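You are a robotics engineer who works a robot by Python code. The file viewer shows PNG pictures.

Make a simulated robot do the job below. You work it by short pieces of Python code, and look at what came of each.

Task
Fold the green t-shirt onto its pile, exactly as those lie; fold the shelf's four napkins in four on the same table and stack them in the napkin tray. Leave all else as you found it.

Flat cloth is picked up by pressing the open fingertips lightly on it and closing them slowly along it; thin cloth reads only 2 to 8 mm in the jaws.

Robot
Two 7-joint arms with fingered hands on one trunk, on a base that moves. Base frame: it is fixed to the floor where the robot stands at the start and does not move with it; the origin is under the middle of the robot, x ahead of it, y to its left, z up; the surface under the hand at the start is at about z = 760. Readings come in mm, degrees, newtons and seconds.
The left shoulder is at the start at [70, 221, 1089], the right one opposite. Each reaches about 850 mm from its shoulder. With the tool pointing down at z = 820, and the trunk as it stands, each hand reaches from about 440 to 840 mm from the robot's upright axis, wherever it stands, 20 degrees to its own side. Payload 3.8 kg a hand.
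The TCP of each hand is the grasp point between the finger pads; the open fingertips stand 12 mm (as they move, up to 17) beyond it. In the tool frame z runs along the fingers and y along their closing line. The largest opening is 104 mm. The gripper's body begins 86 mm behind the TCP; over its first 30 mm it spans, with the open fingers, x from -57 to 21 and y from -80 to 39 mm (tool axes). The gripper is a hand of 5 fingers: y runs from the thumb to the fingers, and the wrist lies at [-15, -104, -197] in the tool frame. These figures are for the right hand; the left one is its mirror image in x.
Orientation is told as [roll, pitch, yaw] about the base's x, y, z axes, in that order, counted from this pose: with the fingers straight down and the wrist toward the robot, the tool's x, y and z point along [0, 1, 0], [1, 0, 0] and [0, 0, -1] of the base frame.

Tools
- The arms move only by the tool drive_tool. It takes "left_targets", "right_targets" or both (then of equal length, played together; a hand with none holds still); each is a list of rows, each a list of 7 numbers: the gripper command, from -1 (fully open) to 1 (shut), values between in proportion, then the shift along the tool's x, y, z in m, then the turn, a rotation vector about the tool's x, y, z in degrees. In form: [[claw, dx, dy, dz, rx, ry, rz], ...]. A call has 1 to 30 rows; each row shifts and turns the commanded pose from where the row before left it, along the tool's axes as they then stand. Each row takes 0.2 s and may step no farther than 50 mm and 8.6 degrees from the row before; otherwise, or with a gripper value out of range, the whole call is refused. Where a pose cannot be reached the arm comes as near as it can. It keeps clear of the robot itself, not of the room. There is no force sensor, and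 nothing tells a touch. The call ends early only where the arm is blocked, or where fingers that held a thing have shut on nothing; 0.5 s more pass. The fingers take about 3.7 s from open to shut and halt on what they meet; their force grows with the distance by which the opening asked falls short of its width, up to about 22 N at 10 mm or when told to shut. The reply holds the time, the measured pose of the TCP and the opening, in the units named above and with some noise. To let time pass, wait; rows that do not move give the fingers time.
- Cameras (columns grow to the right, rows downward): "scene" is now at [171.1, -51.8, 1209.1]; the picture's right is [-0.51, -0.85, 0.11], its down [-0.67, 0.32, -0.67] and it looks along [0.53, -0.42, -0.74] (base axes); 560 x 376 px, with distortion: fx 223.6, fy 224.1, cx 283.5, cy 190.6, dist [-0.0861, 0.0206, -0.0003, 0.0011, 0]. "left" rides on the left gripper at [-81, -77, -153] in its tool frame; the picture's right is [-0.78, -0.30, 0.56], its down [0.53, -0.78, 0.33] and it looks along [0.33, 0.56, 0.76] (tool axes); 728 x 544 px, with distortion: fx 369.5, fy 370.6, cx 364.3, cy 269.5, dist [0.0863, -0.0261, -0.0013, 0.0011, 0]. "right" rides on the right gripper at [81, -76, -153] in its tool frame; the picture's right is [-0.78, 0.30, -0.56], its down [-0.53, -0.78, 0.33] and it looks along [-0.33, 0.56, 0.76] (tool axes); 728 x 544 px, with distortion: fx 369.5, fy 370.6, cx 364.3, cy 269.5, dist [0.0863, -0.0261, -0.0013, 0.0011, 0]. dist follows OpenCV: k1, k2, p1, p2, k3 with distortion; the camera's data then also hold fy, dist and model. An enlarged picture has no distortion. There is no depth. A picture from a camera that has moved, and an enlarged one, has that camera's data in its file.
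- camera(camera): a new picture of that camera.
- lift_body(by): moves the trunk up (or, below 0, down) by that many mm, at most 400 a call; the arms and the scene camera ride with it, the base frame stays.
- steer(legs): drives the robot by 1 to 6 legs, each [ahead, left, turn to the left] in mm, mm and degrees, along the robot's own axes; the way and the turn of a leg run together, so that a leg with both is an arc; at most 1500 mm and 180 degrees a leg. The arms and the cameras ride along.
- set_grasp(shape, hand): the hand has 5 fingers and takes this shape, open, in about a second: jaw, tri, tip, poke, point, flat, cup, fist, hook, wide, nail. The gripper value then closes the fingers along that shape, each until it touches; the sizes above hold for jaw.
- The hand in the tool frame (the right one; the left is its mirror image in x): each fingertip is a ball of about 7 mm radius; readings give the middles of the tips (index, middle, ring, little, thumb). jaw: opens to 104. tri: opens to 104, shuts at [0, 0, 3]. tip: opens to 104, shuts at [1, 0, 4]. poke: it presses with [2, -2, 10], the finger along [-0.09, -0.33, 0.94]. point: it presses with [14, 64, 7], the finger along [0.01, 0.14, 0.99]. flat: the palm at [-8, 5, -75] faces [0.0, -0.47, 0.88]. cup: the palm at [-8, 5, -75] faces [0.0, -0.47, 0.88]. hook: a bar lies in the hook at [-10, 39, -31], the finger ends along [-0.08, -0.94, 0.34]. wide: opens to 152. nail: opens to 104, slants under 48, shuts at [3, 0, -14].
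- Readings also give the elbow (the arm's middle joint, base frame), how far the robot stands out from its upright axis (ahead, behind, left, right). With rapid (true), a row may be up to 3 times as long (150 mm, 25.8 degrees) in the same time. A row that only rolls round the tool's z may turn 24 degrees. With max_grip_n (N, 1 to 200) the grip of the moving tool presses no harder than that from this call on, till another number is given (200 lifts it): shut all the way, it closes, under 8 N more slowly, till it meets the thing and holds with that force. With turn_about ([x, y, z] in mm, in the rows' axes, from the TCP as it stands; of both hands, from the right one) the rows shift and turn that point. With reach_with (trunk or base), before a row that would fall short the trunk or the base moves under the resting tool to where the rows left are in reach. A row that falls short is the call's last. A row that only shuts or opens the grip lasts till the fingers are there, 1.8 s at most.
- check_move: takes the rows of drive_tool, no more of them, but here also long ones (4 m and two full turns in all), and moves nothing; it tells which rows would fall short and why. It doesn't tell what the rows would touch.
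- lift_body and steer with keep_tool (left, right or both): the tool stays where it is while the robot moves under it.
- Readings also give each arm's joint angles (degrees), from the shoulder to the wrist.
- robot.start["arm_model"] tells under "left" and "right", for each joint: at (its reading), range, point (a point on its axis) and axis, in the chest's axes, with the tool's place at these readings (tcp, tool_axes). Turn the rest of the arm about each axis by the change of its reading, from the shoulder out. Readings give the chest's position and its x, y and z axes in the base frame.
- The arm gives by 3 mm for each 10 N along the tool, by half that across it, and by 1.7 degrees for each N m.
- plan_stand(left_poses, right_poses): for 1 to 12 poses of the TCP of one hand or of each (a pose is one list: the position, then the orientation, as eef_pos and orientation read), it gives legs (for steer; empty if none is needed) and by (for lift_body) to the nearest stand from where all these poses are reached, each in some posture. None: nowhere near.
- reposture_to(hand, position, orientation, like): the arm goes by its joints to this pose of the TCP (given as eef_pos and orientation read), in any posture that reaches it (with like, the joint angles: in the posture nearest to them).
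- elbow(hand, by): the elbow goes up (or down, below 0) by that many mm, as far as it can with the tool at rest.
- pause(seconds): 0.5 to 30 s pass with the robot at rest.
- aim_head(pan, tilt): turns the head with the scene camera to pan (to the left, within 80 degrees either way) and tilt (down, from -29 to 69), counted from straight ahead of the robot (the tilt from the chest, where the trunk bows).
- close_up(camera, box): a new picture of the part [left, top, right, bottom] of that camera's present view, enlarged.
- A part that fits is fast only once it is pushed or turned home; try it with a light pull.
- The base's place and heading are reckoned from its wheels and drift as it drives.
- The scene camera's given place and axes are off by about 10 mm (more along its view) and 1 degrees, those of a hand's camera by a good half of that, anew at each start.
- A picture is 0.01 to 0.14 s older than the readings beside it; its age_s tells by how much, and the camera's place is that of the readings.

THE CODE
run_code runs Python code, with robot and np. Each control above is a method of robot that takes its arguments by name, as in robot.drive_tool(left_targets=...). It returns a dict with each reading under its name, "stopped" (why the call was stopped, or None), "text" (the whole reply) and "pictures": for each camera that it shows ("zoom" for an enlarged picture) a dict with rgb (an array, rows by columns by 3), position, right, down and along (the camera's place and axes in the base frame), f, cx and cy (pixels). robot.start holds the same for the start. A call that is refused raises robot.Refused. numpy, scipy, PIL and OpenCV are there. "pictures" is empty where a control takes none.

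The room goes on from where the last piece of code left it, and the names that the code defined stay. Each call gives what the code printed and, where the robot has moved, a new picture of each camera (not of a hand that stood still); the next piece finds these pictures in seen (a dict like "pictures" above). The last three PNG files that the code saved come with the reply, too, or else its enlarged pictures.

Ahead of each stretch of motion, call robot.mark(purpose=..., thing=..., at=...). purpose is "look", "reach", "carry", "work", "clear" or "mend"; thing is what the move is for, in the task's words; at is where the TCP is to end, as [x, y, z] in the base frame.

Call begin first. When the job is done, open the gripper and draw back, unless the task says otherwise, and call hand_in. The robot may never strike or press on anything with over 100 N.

Request:
begin()

```text
The code runs in /workdir/runs/start0.
time_s: 0.0
left_eef_pos: [490.3, -78.9, 980.4]
left_orientation: [0.3, 0.0, -0.1]
left_width: 103.8
left_shape: jaw
left_fingertips: [[-5.4, 57.9, 3.2], [10.7, 58.7, 3.9], [28.4, 60.0, 0.5], [43.4, 56.8, -19.1], [-0.3, -59.2, 1.8]]
left_joint angles: [108.2, 13.2, -81.2, 102.5, 60.8, -97.2, 84.8]
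left_elbow: [357.7, 259.0, 1124.8]
right_eef_pos: [398.8, -444.8, 963.0]
right_orientation: [-0.3, 0.0, -0.3]
right_width: 103.6
right_shape: jaw
right_fingertips: [[6.2, 57.5, 2.5], [-10.4, 59.3, 3.9], [-28.1, 59.4, -0.4], [-42.9, 57.2, -18.6], [0.0, -58.9, 2.5]]
right_joint angles: [-2.4, 54.9, 50.1, 126.4, 68.6, -97.1, 7.5]
right_elbow: [51.1, -473.0, 940.0]
trunk travel left (down, up): [-173.0, 283.0]
robot x, y, heading: [-0.3, 0.4, -0.2]
stands out: [570.0, 320.0, 320.0, 540.0]
chest position: [30.8, -0.0, 1097.3]
chest axes: [[0.978, 0.0001, -0.2088], [0.0, 1.0, 0.0001], [0.2088, -0.0001, 0.978]]
head pan, tilt: [-31.7, 37.5]
at 0 s; pictures: scene, right, left
```

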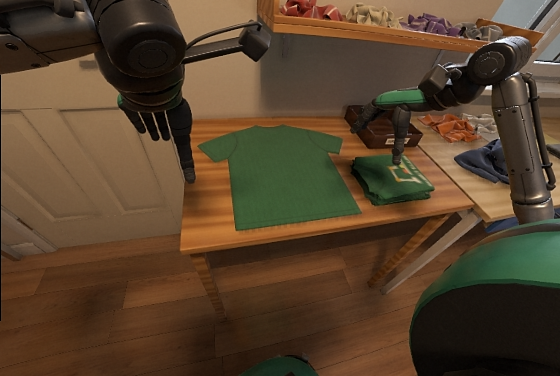

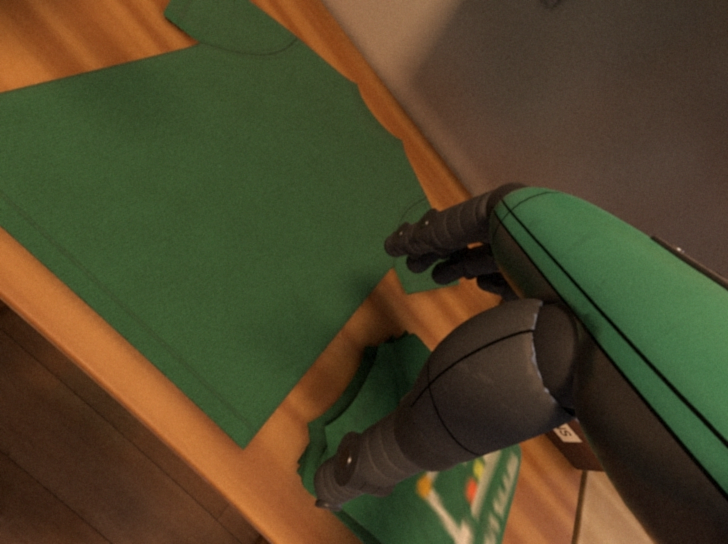

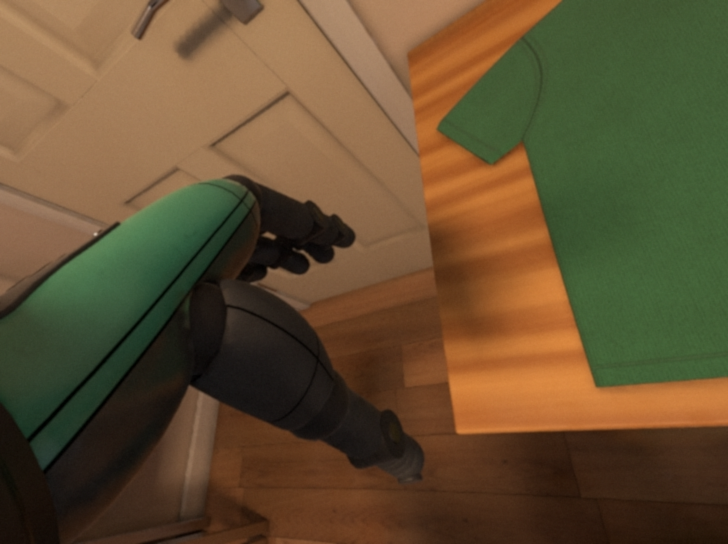

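```python
import numpy as np, cv2, os
from PIL import Image
print(robot.start.keys())
print({k:(v if k!='rgb' else v.shape) for k,v in robot.start['pictures']['scene'].items()})
print(robot.start['arm_model'])
r=robot.close_up(camera='scene',box=[330,130,470,225]); Image.fromarray(r['pictures']['zoom']['rgb']).save('a.png'); print(r['text'])
print({k:(v if k!='rgb' else v.shape) for k,v in r['pictures']['zoom'].items()})
r=robot.close_up(camera='scene',box=[250,0,560,180]); Image.fromarray(r['pictures']['zoom']['rgb']).save('b.png')
r=robot.close_up(camera='right',box=[260,300,600,544]); Image.fromarray(r['pictures']['zoom']['rgb']).save('c.png')
```

```text
dict_keys(['stopped', 'text', 'time_s', 'left_eef_pos', 'left_orientation', 'left_width', 'left_shape', 'left_fingertips', 'left_joint angles', 'left_elbow', 'right_eef_pos', 'right_orientation', 'right_width', 'right_shape', 'right_fingertips', 'right_joint angles', 'right_elbow', 'trunk travel left (down, up)', 'robot x, y, heading', 'stands out', 'chest position', 'chest axes', 'head pan, tilt', 'pictures', 'arm_model'])
{'position': array([ 171.1,  -51.8, 1209.1]), 'right': array([-0.5134, -0.8512,  0.1095]), 'down': array([-0.6726,  0.3198, -0.6673]), 'along': array([ 0.533 , -0.4162, -0.7367]), 'f': 223.6, 'cx': 283.5, 'cy': 190.6, 'fy': 224.1, 'dist': array([-0.0861,  0.0206, -0.0003,  0.0011,  0.    ]), 'model': 'radial', 'age_s': 0.028, 'rgb': (376, 560, 3)}
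{'left': {'at': [108.23, 13.22, -81.24, 102.48, 60.84, -97.17, 84.84], 'range': [[-66.0, 170.0], [-23.0, 147.0], [-147.0, 147.0], [2.0, 144.0], [-164.0, 164.0], [-115.0, 115.0], [-172.0, 172.0]], 'point': [[39.7, 152.2, 0.2], [39.7, 221.2, 0.2], [120.7, 241.3, 26.9], [314.6, 259.6, 95.6], [338.5, 156.2, 120.9], [330.3, -64.3, 153.2], [371.8, -64.2, 117.1]], 'axis': [[0.0, -1.0, 0.0001], [-0.3131, 0.0001, 0.9497], [-0.9245, -0.2287, -0.3048], [0.3426, -0.1484, -0.9277], [0.0368, 0.9888, -0.1446], [-0.6529, -0.0857, -0.7526], [-0.7552, -0.0022, 0.6555]], 'slides': [False, False, False, False, False, False, False], 'tcp': [473.6, -78.7, -18.0], 'tool_axes': [[0.0011, 1.0, 0.0046], [0.978, -0.002, 0.2087], [0.2087, 0.0043, -0.978]]}, 'right': {'at': [-2.42, 54.86, 50.09, 126.35, 68.6, -97.15, 7.5], 'range': [[-66.0, 170.0], [-23.0, 147.0], [-147.0, 147.0], [2.0, 144.0], [-164.0, 164.0], [-115.0, 115.0], [-172.0, 172.0]], 'point': [[39.7, -151.9, 0.2], [39.7, -221.0, 0.2], [37.6, -292.6, -50.1], [52.4, -472.8, -149.9], [121.4, -486.5, -66.6], [244.5, -457.7, 117.1], [286.0, -458.1, 81.1]], 'axis': [[0.0, -1.0, 0.0001], [-0.9991, 0.0, 0.0419], [-0.0242, -0.8178, -0.575], [-0.7443, -0.3692, 0.5564], [0.5518, 0.1292, 0.8239], [0.0786, -0.9916, 0.1029], [0.7551, -0.0081, -0.6555]], 'slides': [False, False, False, False, False, False, False], 'tcp': [387.9, -444.4, -54.1], 'tool_axes': [[0.007, 1.0, -0.0043], [0.978, -0.006, 0.2086], [0.2086, -0.0057, -0.978]]}}
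3.71 times; it has an f, cx and cy of its own
{'position': array([ 171.1,  -51.8, 1209.1]), 'right': array([-0.5134, -0.8512,  0.1095]), 'down': array([-0.6726,  0.3198, -0.6673]), 'along': array([ 0.533 , -0.4162, -0.7367]), 'f': 830.2, 'cx': -173.4, 'cy': 239.1, 'age_s': 0.028, 'rgb': (375, 560, 3)}
at 0 s; pictures: a.png, b.png, c.png
```

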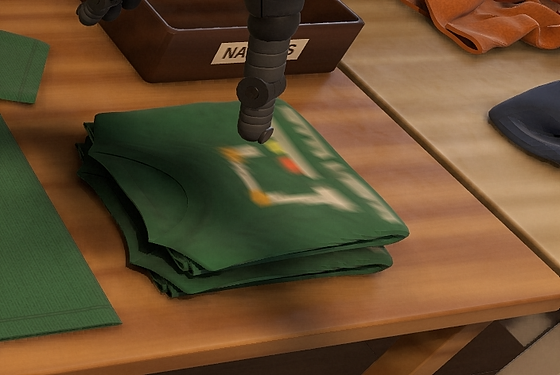

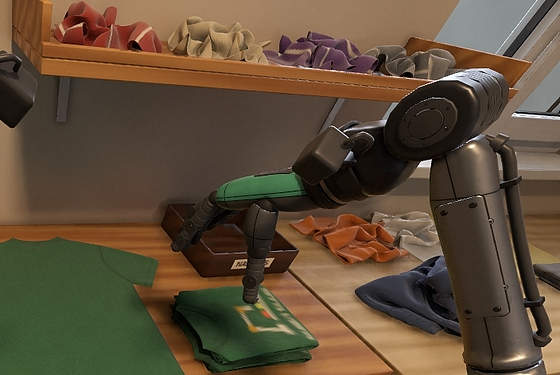

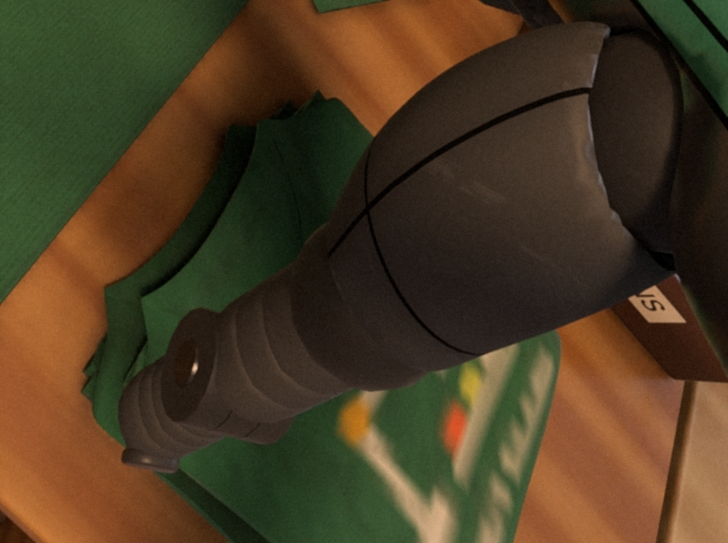

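```python
def Kd(p):
    K=np.array([[p['f'],0,p['cx']],[0,p.get('fy',p['f']),p['cy']],[0,0,1.]])
    return K,np.array(p.get('dist',np.zeros(5)),float)
def Rc(p): return np.array([p['right'],p['down'],p['along']],float)
def ray(p,u,v):
    K,d=Kd(p)
    x=cv2.undistortPointsIter(np.array([[[u,v]]],float),K,d,None,None,(3,100,1e-9))[0,0]
    r=Rc(p).T@np.array([x[0],x[1],1.]); return np.array(p['position'],float),r/np.linalg.norm(r)
def px(p,u,v,z=760):
    o,r=ray(p,u,v); return o+r*(z-o[2])/r[2]
def proj(p,P):
    P=np.atleast_2d(np.array(P,float)); K,d=Kd(p)
    c=(P-np.array(p['position']))@Rc(p).T
    x=c[:,0]/c[:,2]; y=c[:,1]/c[:,2]; r2=x*x+y*y
    k=1+d[0]*r2+d[1]*r2*r2+d[4]*r2**3
    xd=x*k+2*d[2]*x*y+d[3]*(r2+2*x*x); yd=y*k+d[2]*(r2+2*y*y)+2*d[3]*x*y
    out=np.stack([K[0,0]*xd+K[0,2],K[1,1]*yd+K[1,2]],1)
    out[(c[:,2]<=1)|(r2>4.0)]=-1e4
    return out
def tri(obs):
    A=np.zeros((3,3));b=np.zeros(3);rs=[]
    for p,u,v in obs:
        o,r=ray(p,u,v);M=np.eye(3)-np.outer(r,r);A+=M;b+=M@o;rs.append((o,M))
    X=np.linalg.solve(A,b); return X.round(1),[round(float(np.linalg.norm(M@(X-o))),1) for o,M in rs]
def top(p,x0,x1,y0,y1,z=760,s=1.0,grid=50,name=None,gain=1.0):
    # picture: up=+x, left=+y
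    H=int((x1-x0)*s);W=int((y1-y0)*s)
    X,Y=np.meshgrid(x1-np.arange(H)/s,y1-np.arange(W)/s,indexing='ij')
    uv=proj(p,np.stack([X.ravel(),Y.ravel(),np.full(X.size,z)],1)).astype(np.float32)
    im=cv2.remap(p['rgb'],uv[:,0].reshape(H,W),uv[:,1].reshape(H,W),cv2.INTER_CUBIC)
    im=np.clip(im.astype(float)*gain,0,255).astype(np.uint8)
    if grid:
        ov=im.copy()
        for x in range(int(np.ceil(x0/grid))*grid,int(x1)+1,grid):
            r=int((x1-x)*s);cv2.line(ov,(0,r),(W,r),(255,255,255),1)
        for y in range(int(np.ceil(y0/grid))*grid,int(y1)+1,grid):
            c=int((y1-y)*s);cv2.line(ov,(c,0),(c,H),(255,255,255),1)
        im=cv2.addWeighted(ov,0.25,im,0.75,0)
        for x in range(int(np.ceil(x0/grid))*grid,int(x1)+1,grid):
            cv2.putText(im,str(x),(2,int((x1-x)*s)-2),0,0.4,(255,255,0),1)
        for y in range(int(np.ceil(y0/grid))*grid,int(y1)+1,grid):
            cv2.putText(im,str(y),(int((y1-y)*s)+2,12),0,0.4,(0,255,255),1)
    if name: Image.fromarray(im).save(name)
    return im
def save(p,name,k=1,gamma=1.0):
    im=p['rgb'] if isinstance(p,dict) else p
    if gamma!=1: im=(255*(im/255.)**gamma).astype(np.uint8)
    if k!=1: im=cv2.resize(im,None,fx=k,fy=k,interpolation=cv2.INTER_CUBIC)
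    Image.fromarray(im).save(name)
def zoom(cam,box):
    return robot.close_up(camera=cam,box=[int(b) for b in box])['pictures']['zoom']
S0=robot.start['pictures']
top(S0['scene'],200,900,-1200,50,name='a.png',s=1)
top(S0['right'],200,900,-900,50,name='b.png',s=1)
top(S0['left'],200,900,-900,50,name='c.png',s=1)
print('hemL',tri([(S0['scene'],235.5,231),(S0['left'],596,387)]))
print('hemR',tri([(S0['scene'],361,213.5),(S0['right'],243,448)]))
print('sleeveL',tri([(S0['scene'],197.5,146),(S0['left'],438,128),(S0['right'],164,14)]))
print('armpitL',tri([(S0['scene'],228,158),(S0['left'],523,143),(S0['right'],199,43)]))
print('table corner',tri([(S0['scene'],180,252),(S0['left'],456,432)]))
```

```text
hemL (array([ 462.4, -149.1,  716.9]), [0.1, 0.1])
hemR (array([ 354.2, -486.6,  718.3]), [1.8, 1.8])
sleeveL (array([ 791.6, -163.5,  738.3]), [10.4, 28.4, 36.7])
armpitL (array([ 708.7, -228.4,  752. ]), [10.9, 4.3, 8.9])
table corner (array([473.9,  -9.1, 710. ]), [3.3, 3.3])
at 0 s; pictures: a.png, b.png, c.png
```

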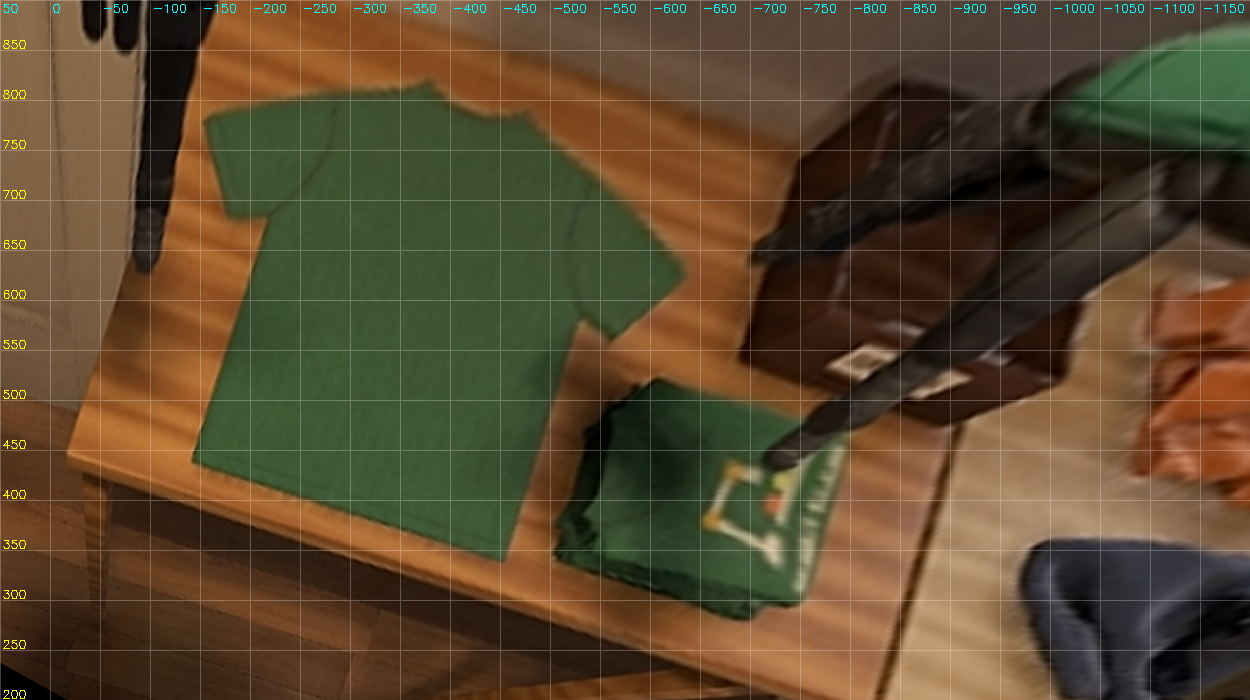

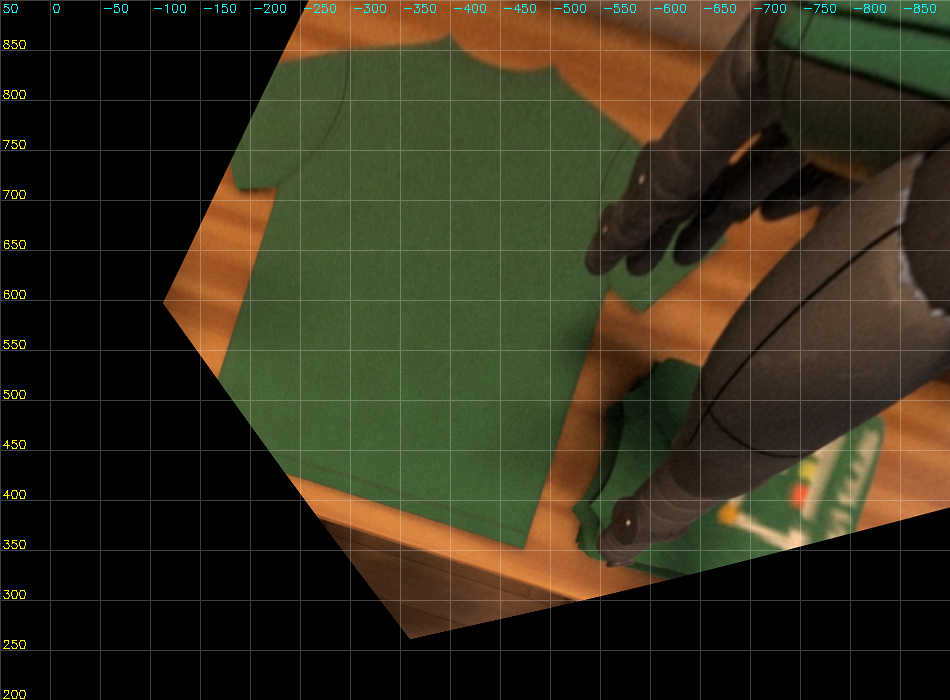

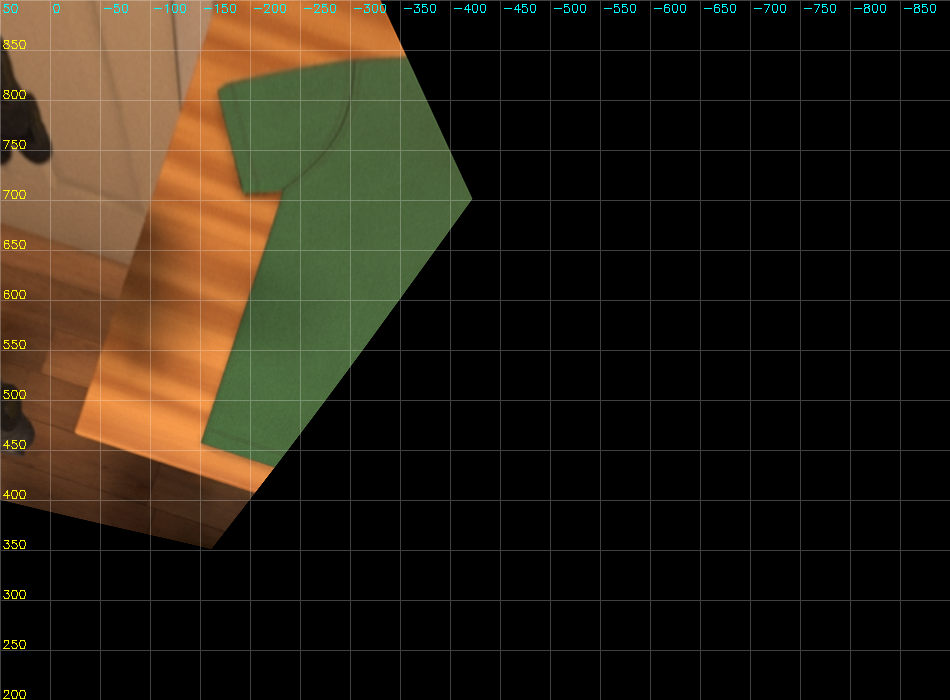

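```python
z=zoom('scene',[345,150,440,214]); save(z,'a.png',2,0.6)
z=zoom('right',[280,320,440,544]); save(z,'b.png',1.5,0.55)
z=zoom('scene',[255,0,395,94]); save(z,'c.png',2,0.8)
```

```text
at 0 s; pictures: a.png, b.png, c.png
```

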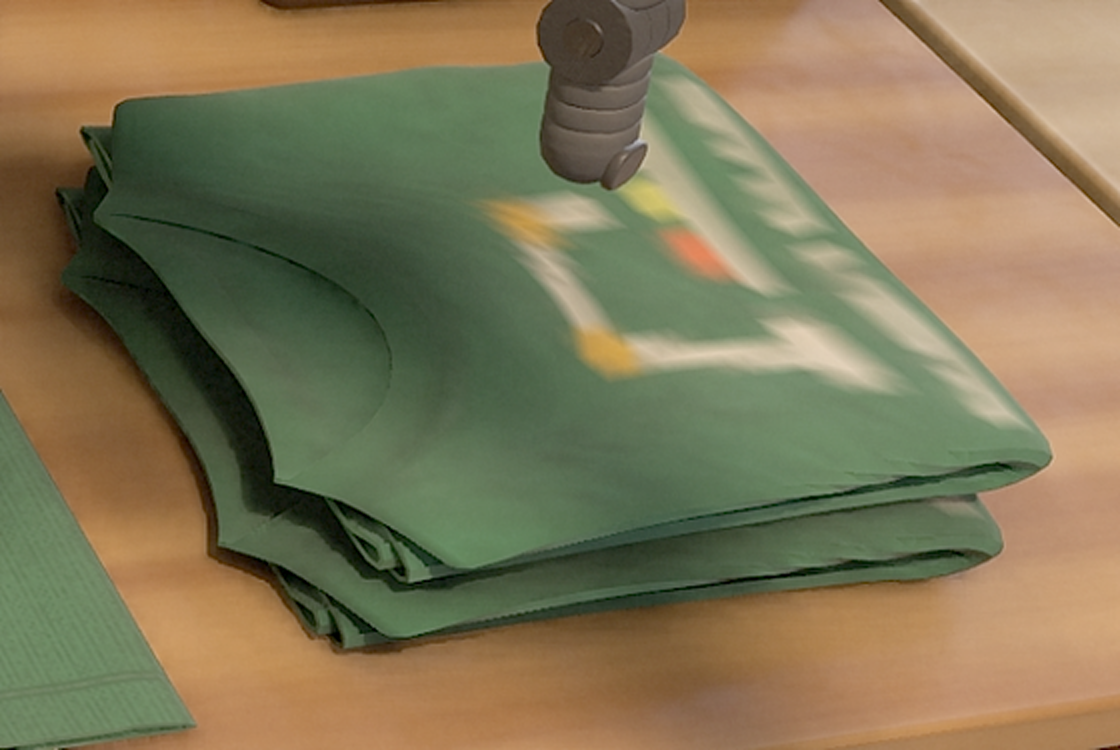

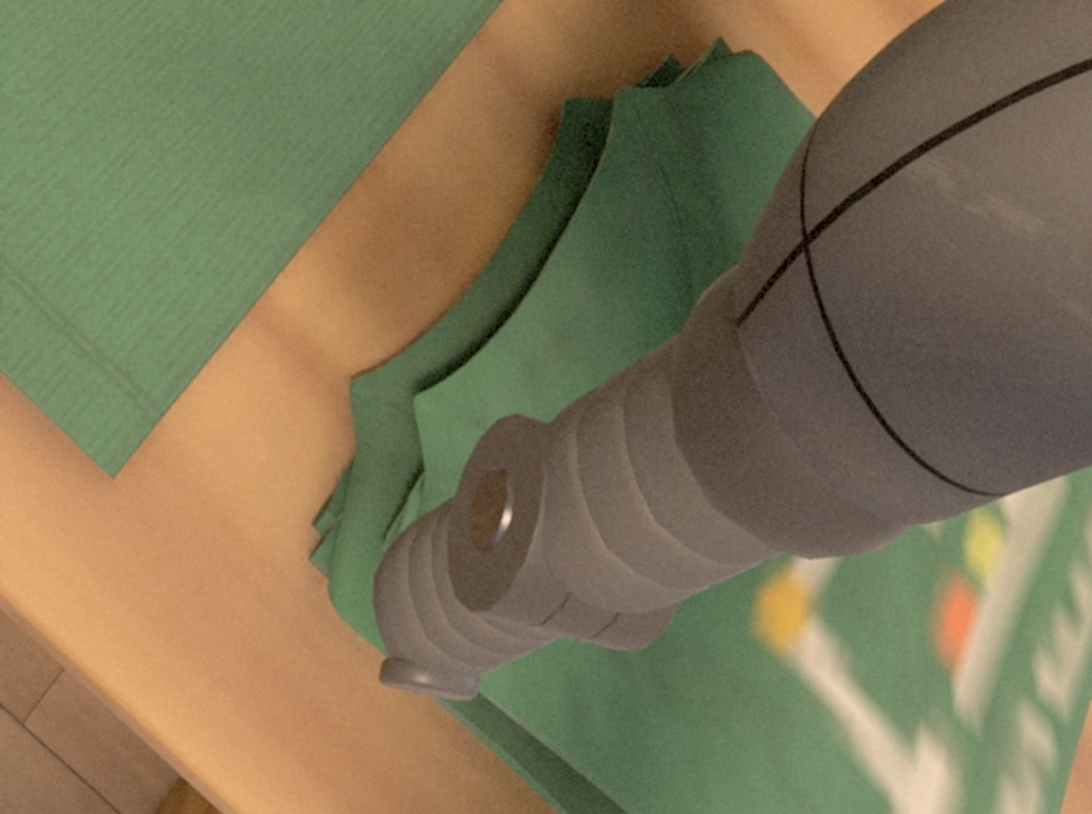

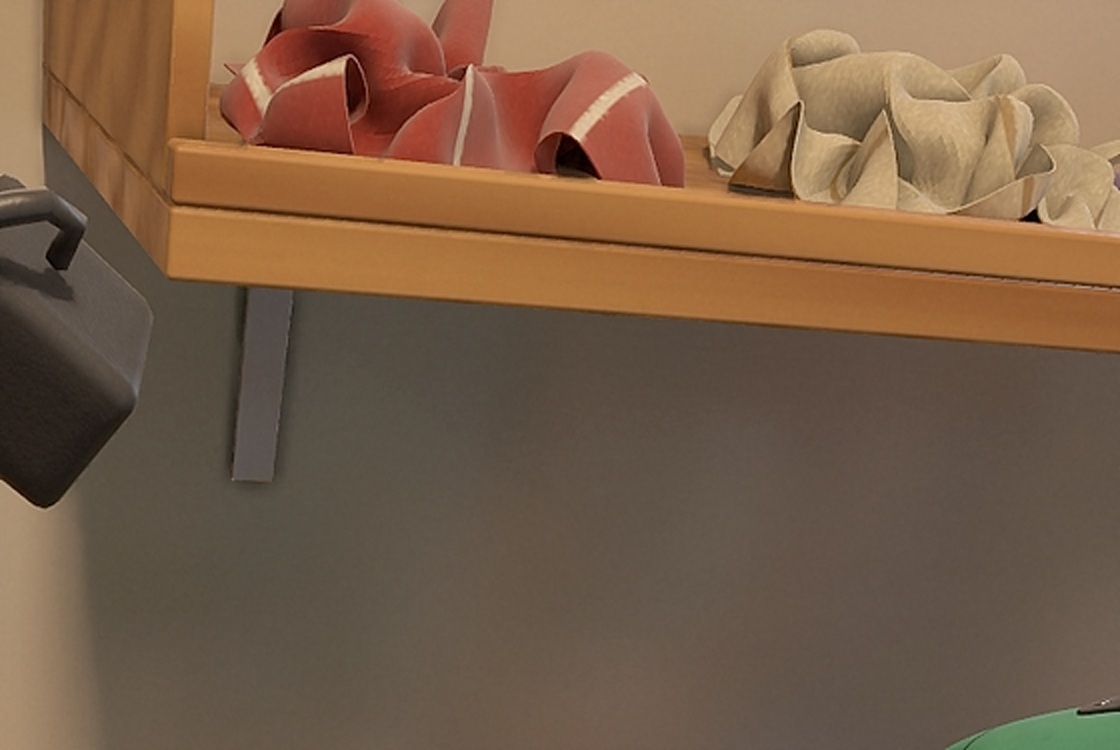

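```python
robot.mark(purpose='look',thing='shelf with the napkins',at=[398.8,-444.8,963.0])
r=robot.aim_head(pan=-42,tilt=8); print(r['text'])
S1=robot.camera(camera='scene')['pictures']['scene']; save(S1,'a.png',2.5,0.8)
```

```text
time_s: 1.3
left_eef_pos: [490.3, -78.9, 980.4]
left_orientation: [0.3, 0.0, -0.1]
left_width: 103.8
left_shape: jaw
left_fingertips: [[-5.4, 57.9, 3.2], [10.7, 58.7, 3.9], [28.4, 60.0, 0.5], [43.4, 56.8, -19.1], [-0.3, -59.2, 1.8]]
left_joint angles: [108.2, 13.2, -81.2, 102.5, 60.8, -97.2, 84.8]
left_elbow: [357.7, 259.0, 1124.8]
right_eef_pos: [398.8, -444.8, 963.0]
right_orientation: [-0.3, 0.0, -0.3]
right_width: 103.6
right_shape: jaw
right_fingertips: [[6.2, 57.5, 2.5], [-10.4, 59.3, 3.9], [-28.1, 59.4, -0.4], [-42.9, 57.2, -18.6], [0.0, -58.9, 2.5]]
right_joint angles: [-2.4, 54.9, 50.1, 126.3, 68.6, -97.1, 7.5]
right_elbow: [51.1, -473.0, 940.0]
trunk travel left (down, up): [-173.0, 283.0]
robot x, y, heading: [-0.3, 0.4, -0.2]
stands out: [570.0, 320.0, 320.0, 540.0]
chest position: [30.7, -0.0, 1097.3]
chest axes: [[0.978, 0.0001, -0.2087], [0.0, 1.0, 0.0001], [0.2087, -0.0001, 0.978]]
head pan, tilt: [-42.0, 8.0]
at 1 s; pictures: scene, a.png
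```

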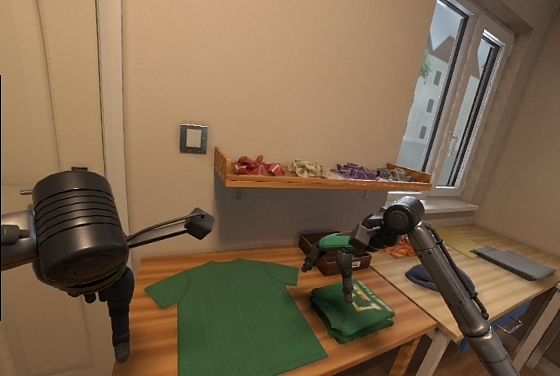

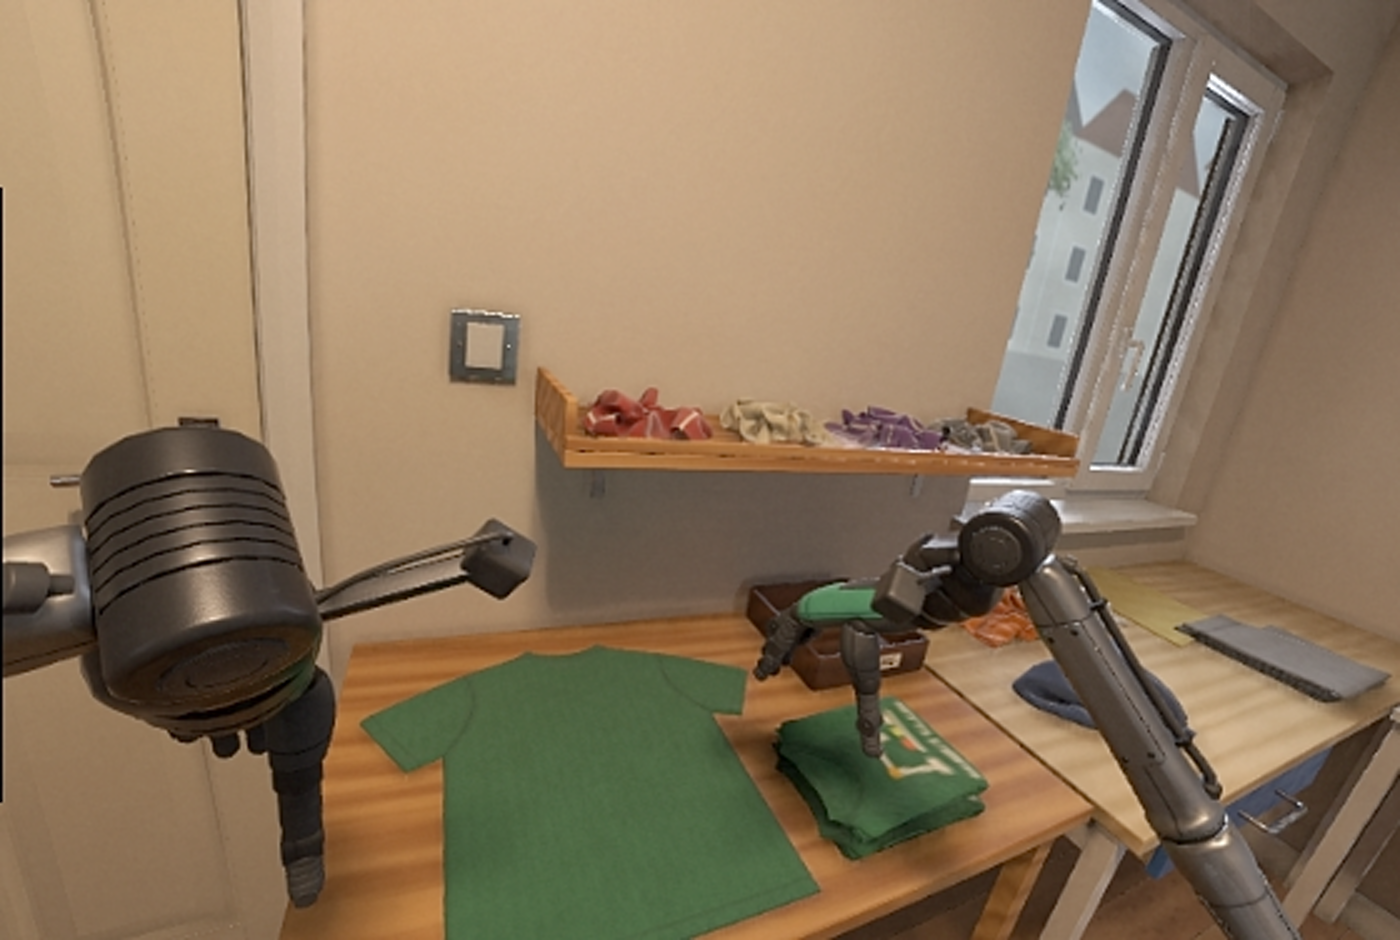

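```python
from scipy.spatial.transform import Rotation as Rot, Slerp
from scipy.optimize import least_squares
AM=robot.start['arm_model']
R0=np.array([[0,1,0],[1,0,0],[0,0,-1.]]).T
def ori2R(o): return Rot.from_euler('xyz',o,degrees=True).as_matrix()@R0
def R2ori(R): return Rot.from_matrix(R@R0.T).as_euler('xyz',degrees=True)
def rotm(a,t):
    a=a/np.linalg.norm(a);K=np.array([[0,-a[2],a[1]],[a[2],0,-a[0]],[-a[1],a[0],0]])
    return np.eye(3)+np.sin(t)*K+(1-np.cos(t))*K@K
def fk(h,q,full=False):
    m=AM[h];R=np.eye(3);t=np.zeros(3);pts=[];axs=[]
    for i in range(7):
        a=np.array(m['axis'][i]);p=np.array(m['point'][i])
        pts.append(R@p+t);axs.append(R@a)
        Ri=rotm(a,np.radians(q[i]-m['at'][i]))
        t=t+R@(p-Ri@p);R=R@Ri
    P=R@np.array(m['tcp'])+t;T=R@np.array(m['tool_axes']).T
    return (P,T,np.array(pts),np.array(axs)) if full else (P,T)
def chest(r): return np.array(r['chest position']),np.array(r['chest axes']).T
def ik(h,P,T,ch,q0,margin=3,iters=80):
    c,C=ch;Pc=C.T@(np.array(P,float)-c);Tc=C.T@T
    rg=np.array(AM[h]['range']);lo=rg[:,0]+margin;hi=rg[:,1]-margin
    q=np.clip(np.array(q0,float),lo,hi)
    for it in range(iters):
        p,t,pts,axs=fk(h,q,True)
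        e=np.r_[Pc-p,200*Rot.from_matrix(Tc@t.T).as_rotvec()]
        if np.linalg.norm(e)<0.3:break
        J=np.vstack([np.cross(axs,p-pts).T,200*axs.T])
        w=np.ones(7)
        for k in range(3):
            Jw=J*w
            dq=w*(Jw.T@np.linalg.solve(Jw@Jw.T+150*np.eye(6),e))
            b=((q<=lo+1e-6)&(dq<0))|((q>=hi-1e-6)&(dq>0))
            if not b.any():break
            w[b]=0
        dq=np.degrees(dq);s=np.abs(dq).max()
        if s>15:dq*=15/s
        q=np.clip(q+dq,lo,hi)
    return q,np.linalg.norm(e)
st=robot.start
for h in ('left','right'):
    P,T=fk(h,st[h+'_joint angles']);c,C=chest(st);print(C@P+c,R2ori(C@T))
ch=chest(st)
qR=[20,30,30,90,60,-70,10]
for yaw in (0,45,90,-45,-90):
    print('right yaw',yaw)
    for x in range(900,249,-50):
        print(x,''.join(' #' if ik('right',[x,y,765],ori2R([0,0,yaw]),ch,qR,iters=40)[1]<2 else ' .' for y in range(400,-701,-50)))
```

```text
[490.0738447  -78.7849073  980.88428527] [ 0.26573706 -0.01311261 -0.16504247]
[ 399.09369612 -444.16852503  963.85936315] [-0.38468907 -0.08630392 -0.29643733]
right yaw 0
900  . . . . . . . . . . . . . . . . . . . . . . .
850  . . . . . . . . . . . . . . . . . . . . . . .
800  . . . . . . . . . . . . . . . . . . . . . . .
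750  . . . . . . . . # # # # # # # # # . . . . . .
700  . . . . . . # # # # # # # # # # # # # . . . .
650  . . . . . # # # # # # # # # # # # # # # . . .
600  . . . . # # # # # # # # # # # # # # # # # . .
550  . . . . # # # # # # # # # # # # # # # # # # .
500  . . . . # # # # # # # # # # # # # # # # # # #
450  . . . # # # # # # # # # # # # # # # # # # # #
400  . . . # # # # # # # # # . # # # # # # # # # #
350  . . . # # # # # # # . . . . . . # # # # # # #
300  . . . . # # # # # . . . . . . . # # # # # # #
250  . . . . # # # # . . . . . . . . . # # # # # #
right yaw 45
900  . . . . . . . . . . . . . . . . . . . . . . .
850  . . . . . . . . . . . . . . . . . . . . . . .
800  . . . . . . . . . . . . . . . . . . . . . . .
750  . . . . . . . . . . . . . . . . . . . . . . .
700  . . . . . . . # # # # # # # # # . . . . . . .
650  . . . . . # # # # # # # # # # # # # . . . . .
600  . . . . # # # # # # # # # # # # # # # . . . .
550  . . . # # # # # # # # # # # # # # # # # . . .
500  . . . # # # # # # # # # # # # # # # # # # . .
450  . . # # # # # # # # # # # # # # # # # # # # .
400  . . # # # # # # # # # # # # # # # # # # # # .
350  . . # # # # # # # # . . . # # # # # # # # # #
300  . . # # # # # # . . . . . . # # # # # # # # #
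250  . . # # # # # . . . . . . . . # # # # # # # #
right yaw 90
900  . . . . . . . . . . . . . . . . . . . . . . .
850  . . . . . . . . . . . . . . . . . . . . . . .
800  . . . . . . . . . . . . . . . . . . . . . . .
750  . . . . . . . . . . . . . . . . . . . . . . .
700  . . . . . . . . . . . . . . . . . . . . . . .
650  . . . . . . . . # # # # # # . . . . . . . . .
600  . . . . . # # # # # # # # # # # . . . . . . .
550  . . . . # # # # # # # # # # # # # # . . . . .
500  . . . # # # # # # # # # # # # # # # # . . . .
450  . . # # # # # # # # # # # # # # # # # # . . .
400  . . # # # # # # # # # # # # # # # # # # # . .
350  . . # # # # # # # # # # # # # # # # # # # # .
300  . . # # # # # # # # # # # # # # # # # # # # .
250  . . # # # # # # . . . . . # # # # # # # # # .
right yaw -45
900  . . . . . . . . . . . . . . . . . . . . . . .
850  . . . . . . . . . . . . . . . . . . . . . . .
800  . . . . . . . . . . . . . . . . . . . . . . .
750  . . . . . . . . . . . # # # # # # . . . . . .
700  . . . . . . . . . # # # # # # # # # # # . . .
650  . . . . . . . # # # # # # # # # # # # # # . .
600  . . . . . . # # # # # # # # # # # # # # # # #
550  . . . . . . # # # # # # # # # # # # # # # # #
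500  . . . . . # . # # # # # # # # # # # # # # # #
450  . . . . . . . # # # # # # # # # # # # # # # #
400  . . . . . . . . # # # # # # # # # # # # # # #
350  . . . . . . . # # # # # . . . . . # # # # # #
300  . . . . . . . # # # # . . . . . . . # # # # #
250  . . . . . . . # # # . . . . . . . . # # # # #
right yaw -90
900  . . . . . . . . . . . . . . . . . . . . . . .
850  . . . . . . . . . . . . . . . . . . . . . . .
800  . . . . . . . . . . . . . . . . . . . . . . .
750  . . . . . . . . . . . . . . . . . . . . . . .
700  . . . . . . . . . . . . . . . . . . . . . . .
650  . . . . . . . . . . # # # # # # # # # # . . .
600  . . . . . . . . # . . # # # # # # # # # # # .
550  . . . . . . . # . . . . # # # # # # # # # # #
500  . . . . . . . . . . . . . # # # # # # # # # #
450  . . . . . . . . . . . . . # # # # # # # # # #
400  . . . . . . . . . . . . . # # # # # # # # # #
350  . . . . . . . . . . . . . # # # # # # # # # #
300  . . . . . . . . . . . . # . . . . # # # # # #
250  . . . . . . . . . . . # . . . . . . # # # # #
at 1 s; pictures: none, as the robot has not moved
```

```python
for x in (780,820,860,900,950):
    r=robot.plan_stand(right_poses=[[x,-150,765,0,0,0]]); print(x,r['text'] if isinstance(r,dict) else r)
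A=np.radians(-17.6); U=np.array([np.cos(A),np.sin(A),0]); V=np.array([-np.sin(A),np.cos(A),0]); TT=np.array([U,V,[0,0,1.]])
def toT(P): return TT@np.array(P,float)
def frT(p): return TT.T@np.array(p,float)
def camT(p):
    q=dict(p)
    for k in ('position','right','down','along'): q[k]=TT@np.array(p[k],float)
    return q
zr=zoom('right',[250,280,600,544]); zl=robot.camera(camera='left')['pictures']['left']; zr0=robot.camera(camera='right')['pictures']['right']
top(camT(zr0),440,1040,-700,100,z=760,s=1.5,name='a.png',gain=1.5)
top(camT(zr),440,740,-700,-300,z=790,s=3,name='b.png',gain=1.7,grid=25)
zs=zoom('scene',[295,265,415,345])
top(camT(zs),440,740,-700,-300,z=790,s=3,name='c.png',gain=1.7,grid=25)
```

```text
780 legs: [[75.0, 0.0, 0.0]]
by: -100.0
820 legs: [[150.0, 0.0, 0.0]]
by: -100.0
860 legs: [[150.0, 0.0, 0.0]]
by: -100.0
900 legs: [[150.0, 0.0, 0.0], [0.0, 0.0, 15.0]]
by: -100.0
950 legs: [[150.0, 0.0, 0.0], [0.0, 0.0, 30.0]]
by: -100.0
at 1 s; pictures: scene, a.png, b.png, c.png
```

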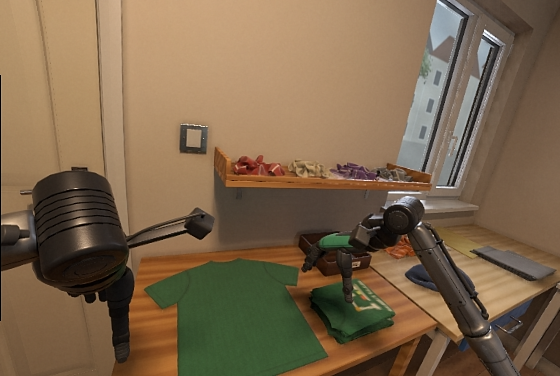

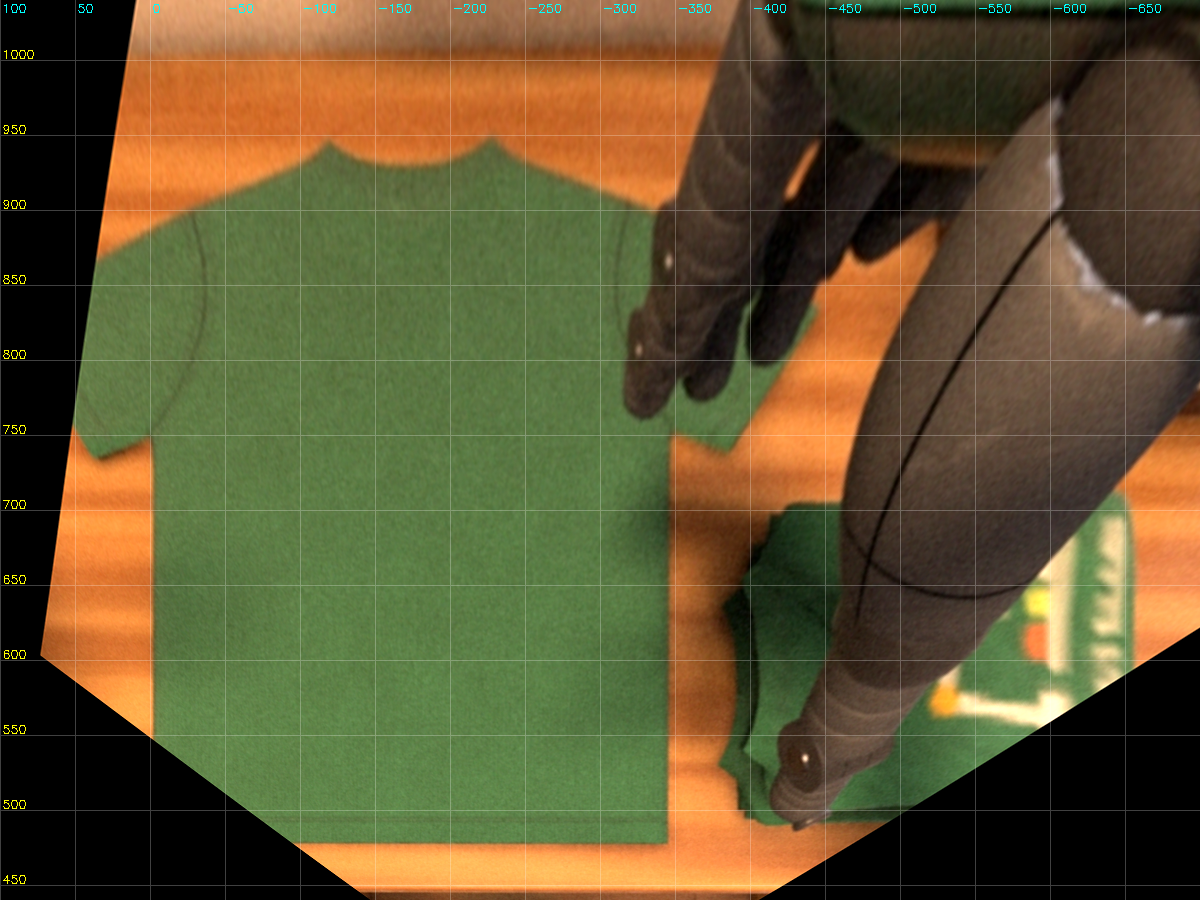

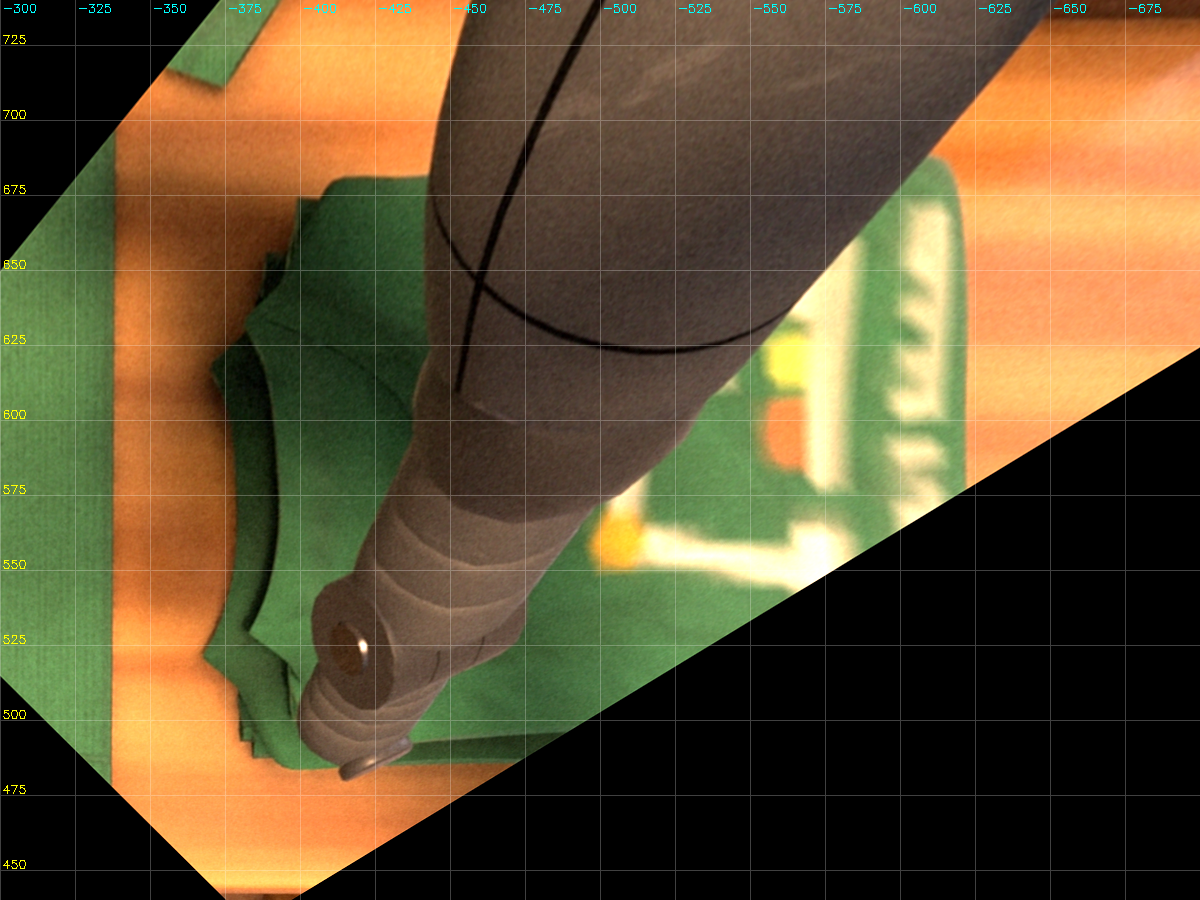

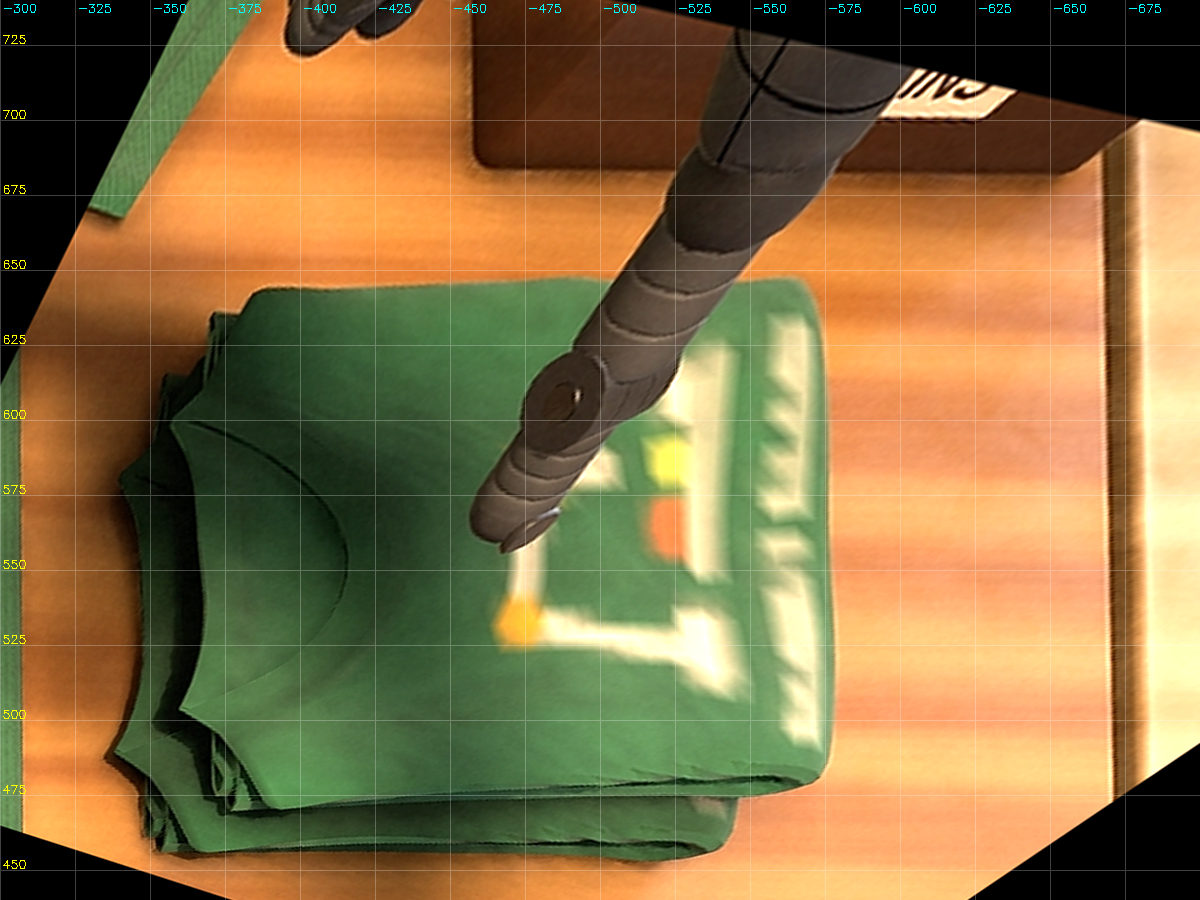

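```python
p=camT(S1)
def hit(p,u,v,ax,val):
    o,r=ray(p,u,v); return (o+r*(val-o[ax])/r[ax]).round(0)
print('table back L',hit(p,354/2.5,645/2.5,2,760),'back mid',hit(p,700/2.5,614/2.5,2,760))
for W in (960,1010):
    a=hit(p,538/2.5,368/2.5,0,W); b=hit(p,536/2.5,416/2.5,0,W); c=hit(p,566/2.5,466/2.5,1,b[1]); d=hit(p,1076/2.5,476/2.5,0,c[0])
    print(a,b,c,d, 'switch',hit(p,484/2.5,346/2.5,0,W))
z=zoom('scene',[205,130,325,210]); save(z,'a.png',2,0.8)
z=zoom('scene',[320,140,440,220]); save(z,'b.png',2,0.8)
```

```text
table back L [948. 116. 760.] back mid [ 943. -406.  760.]
[ 960. -119. 1154.] [ 960. -119. 1089.] [ 725. -119. 1093.] [ 725. -956. 1086.] switch [ 960.  -49. 1177.]
[1010. -125. 1147.] [1010. -126. 1078.] [ 761. -126. 1082.] [  761. -1020.  1074.] switch [1010.  -52. 1172.]
at 1 s; pictures: a.png, b.png
```

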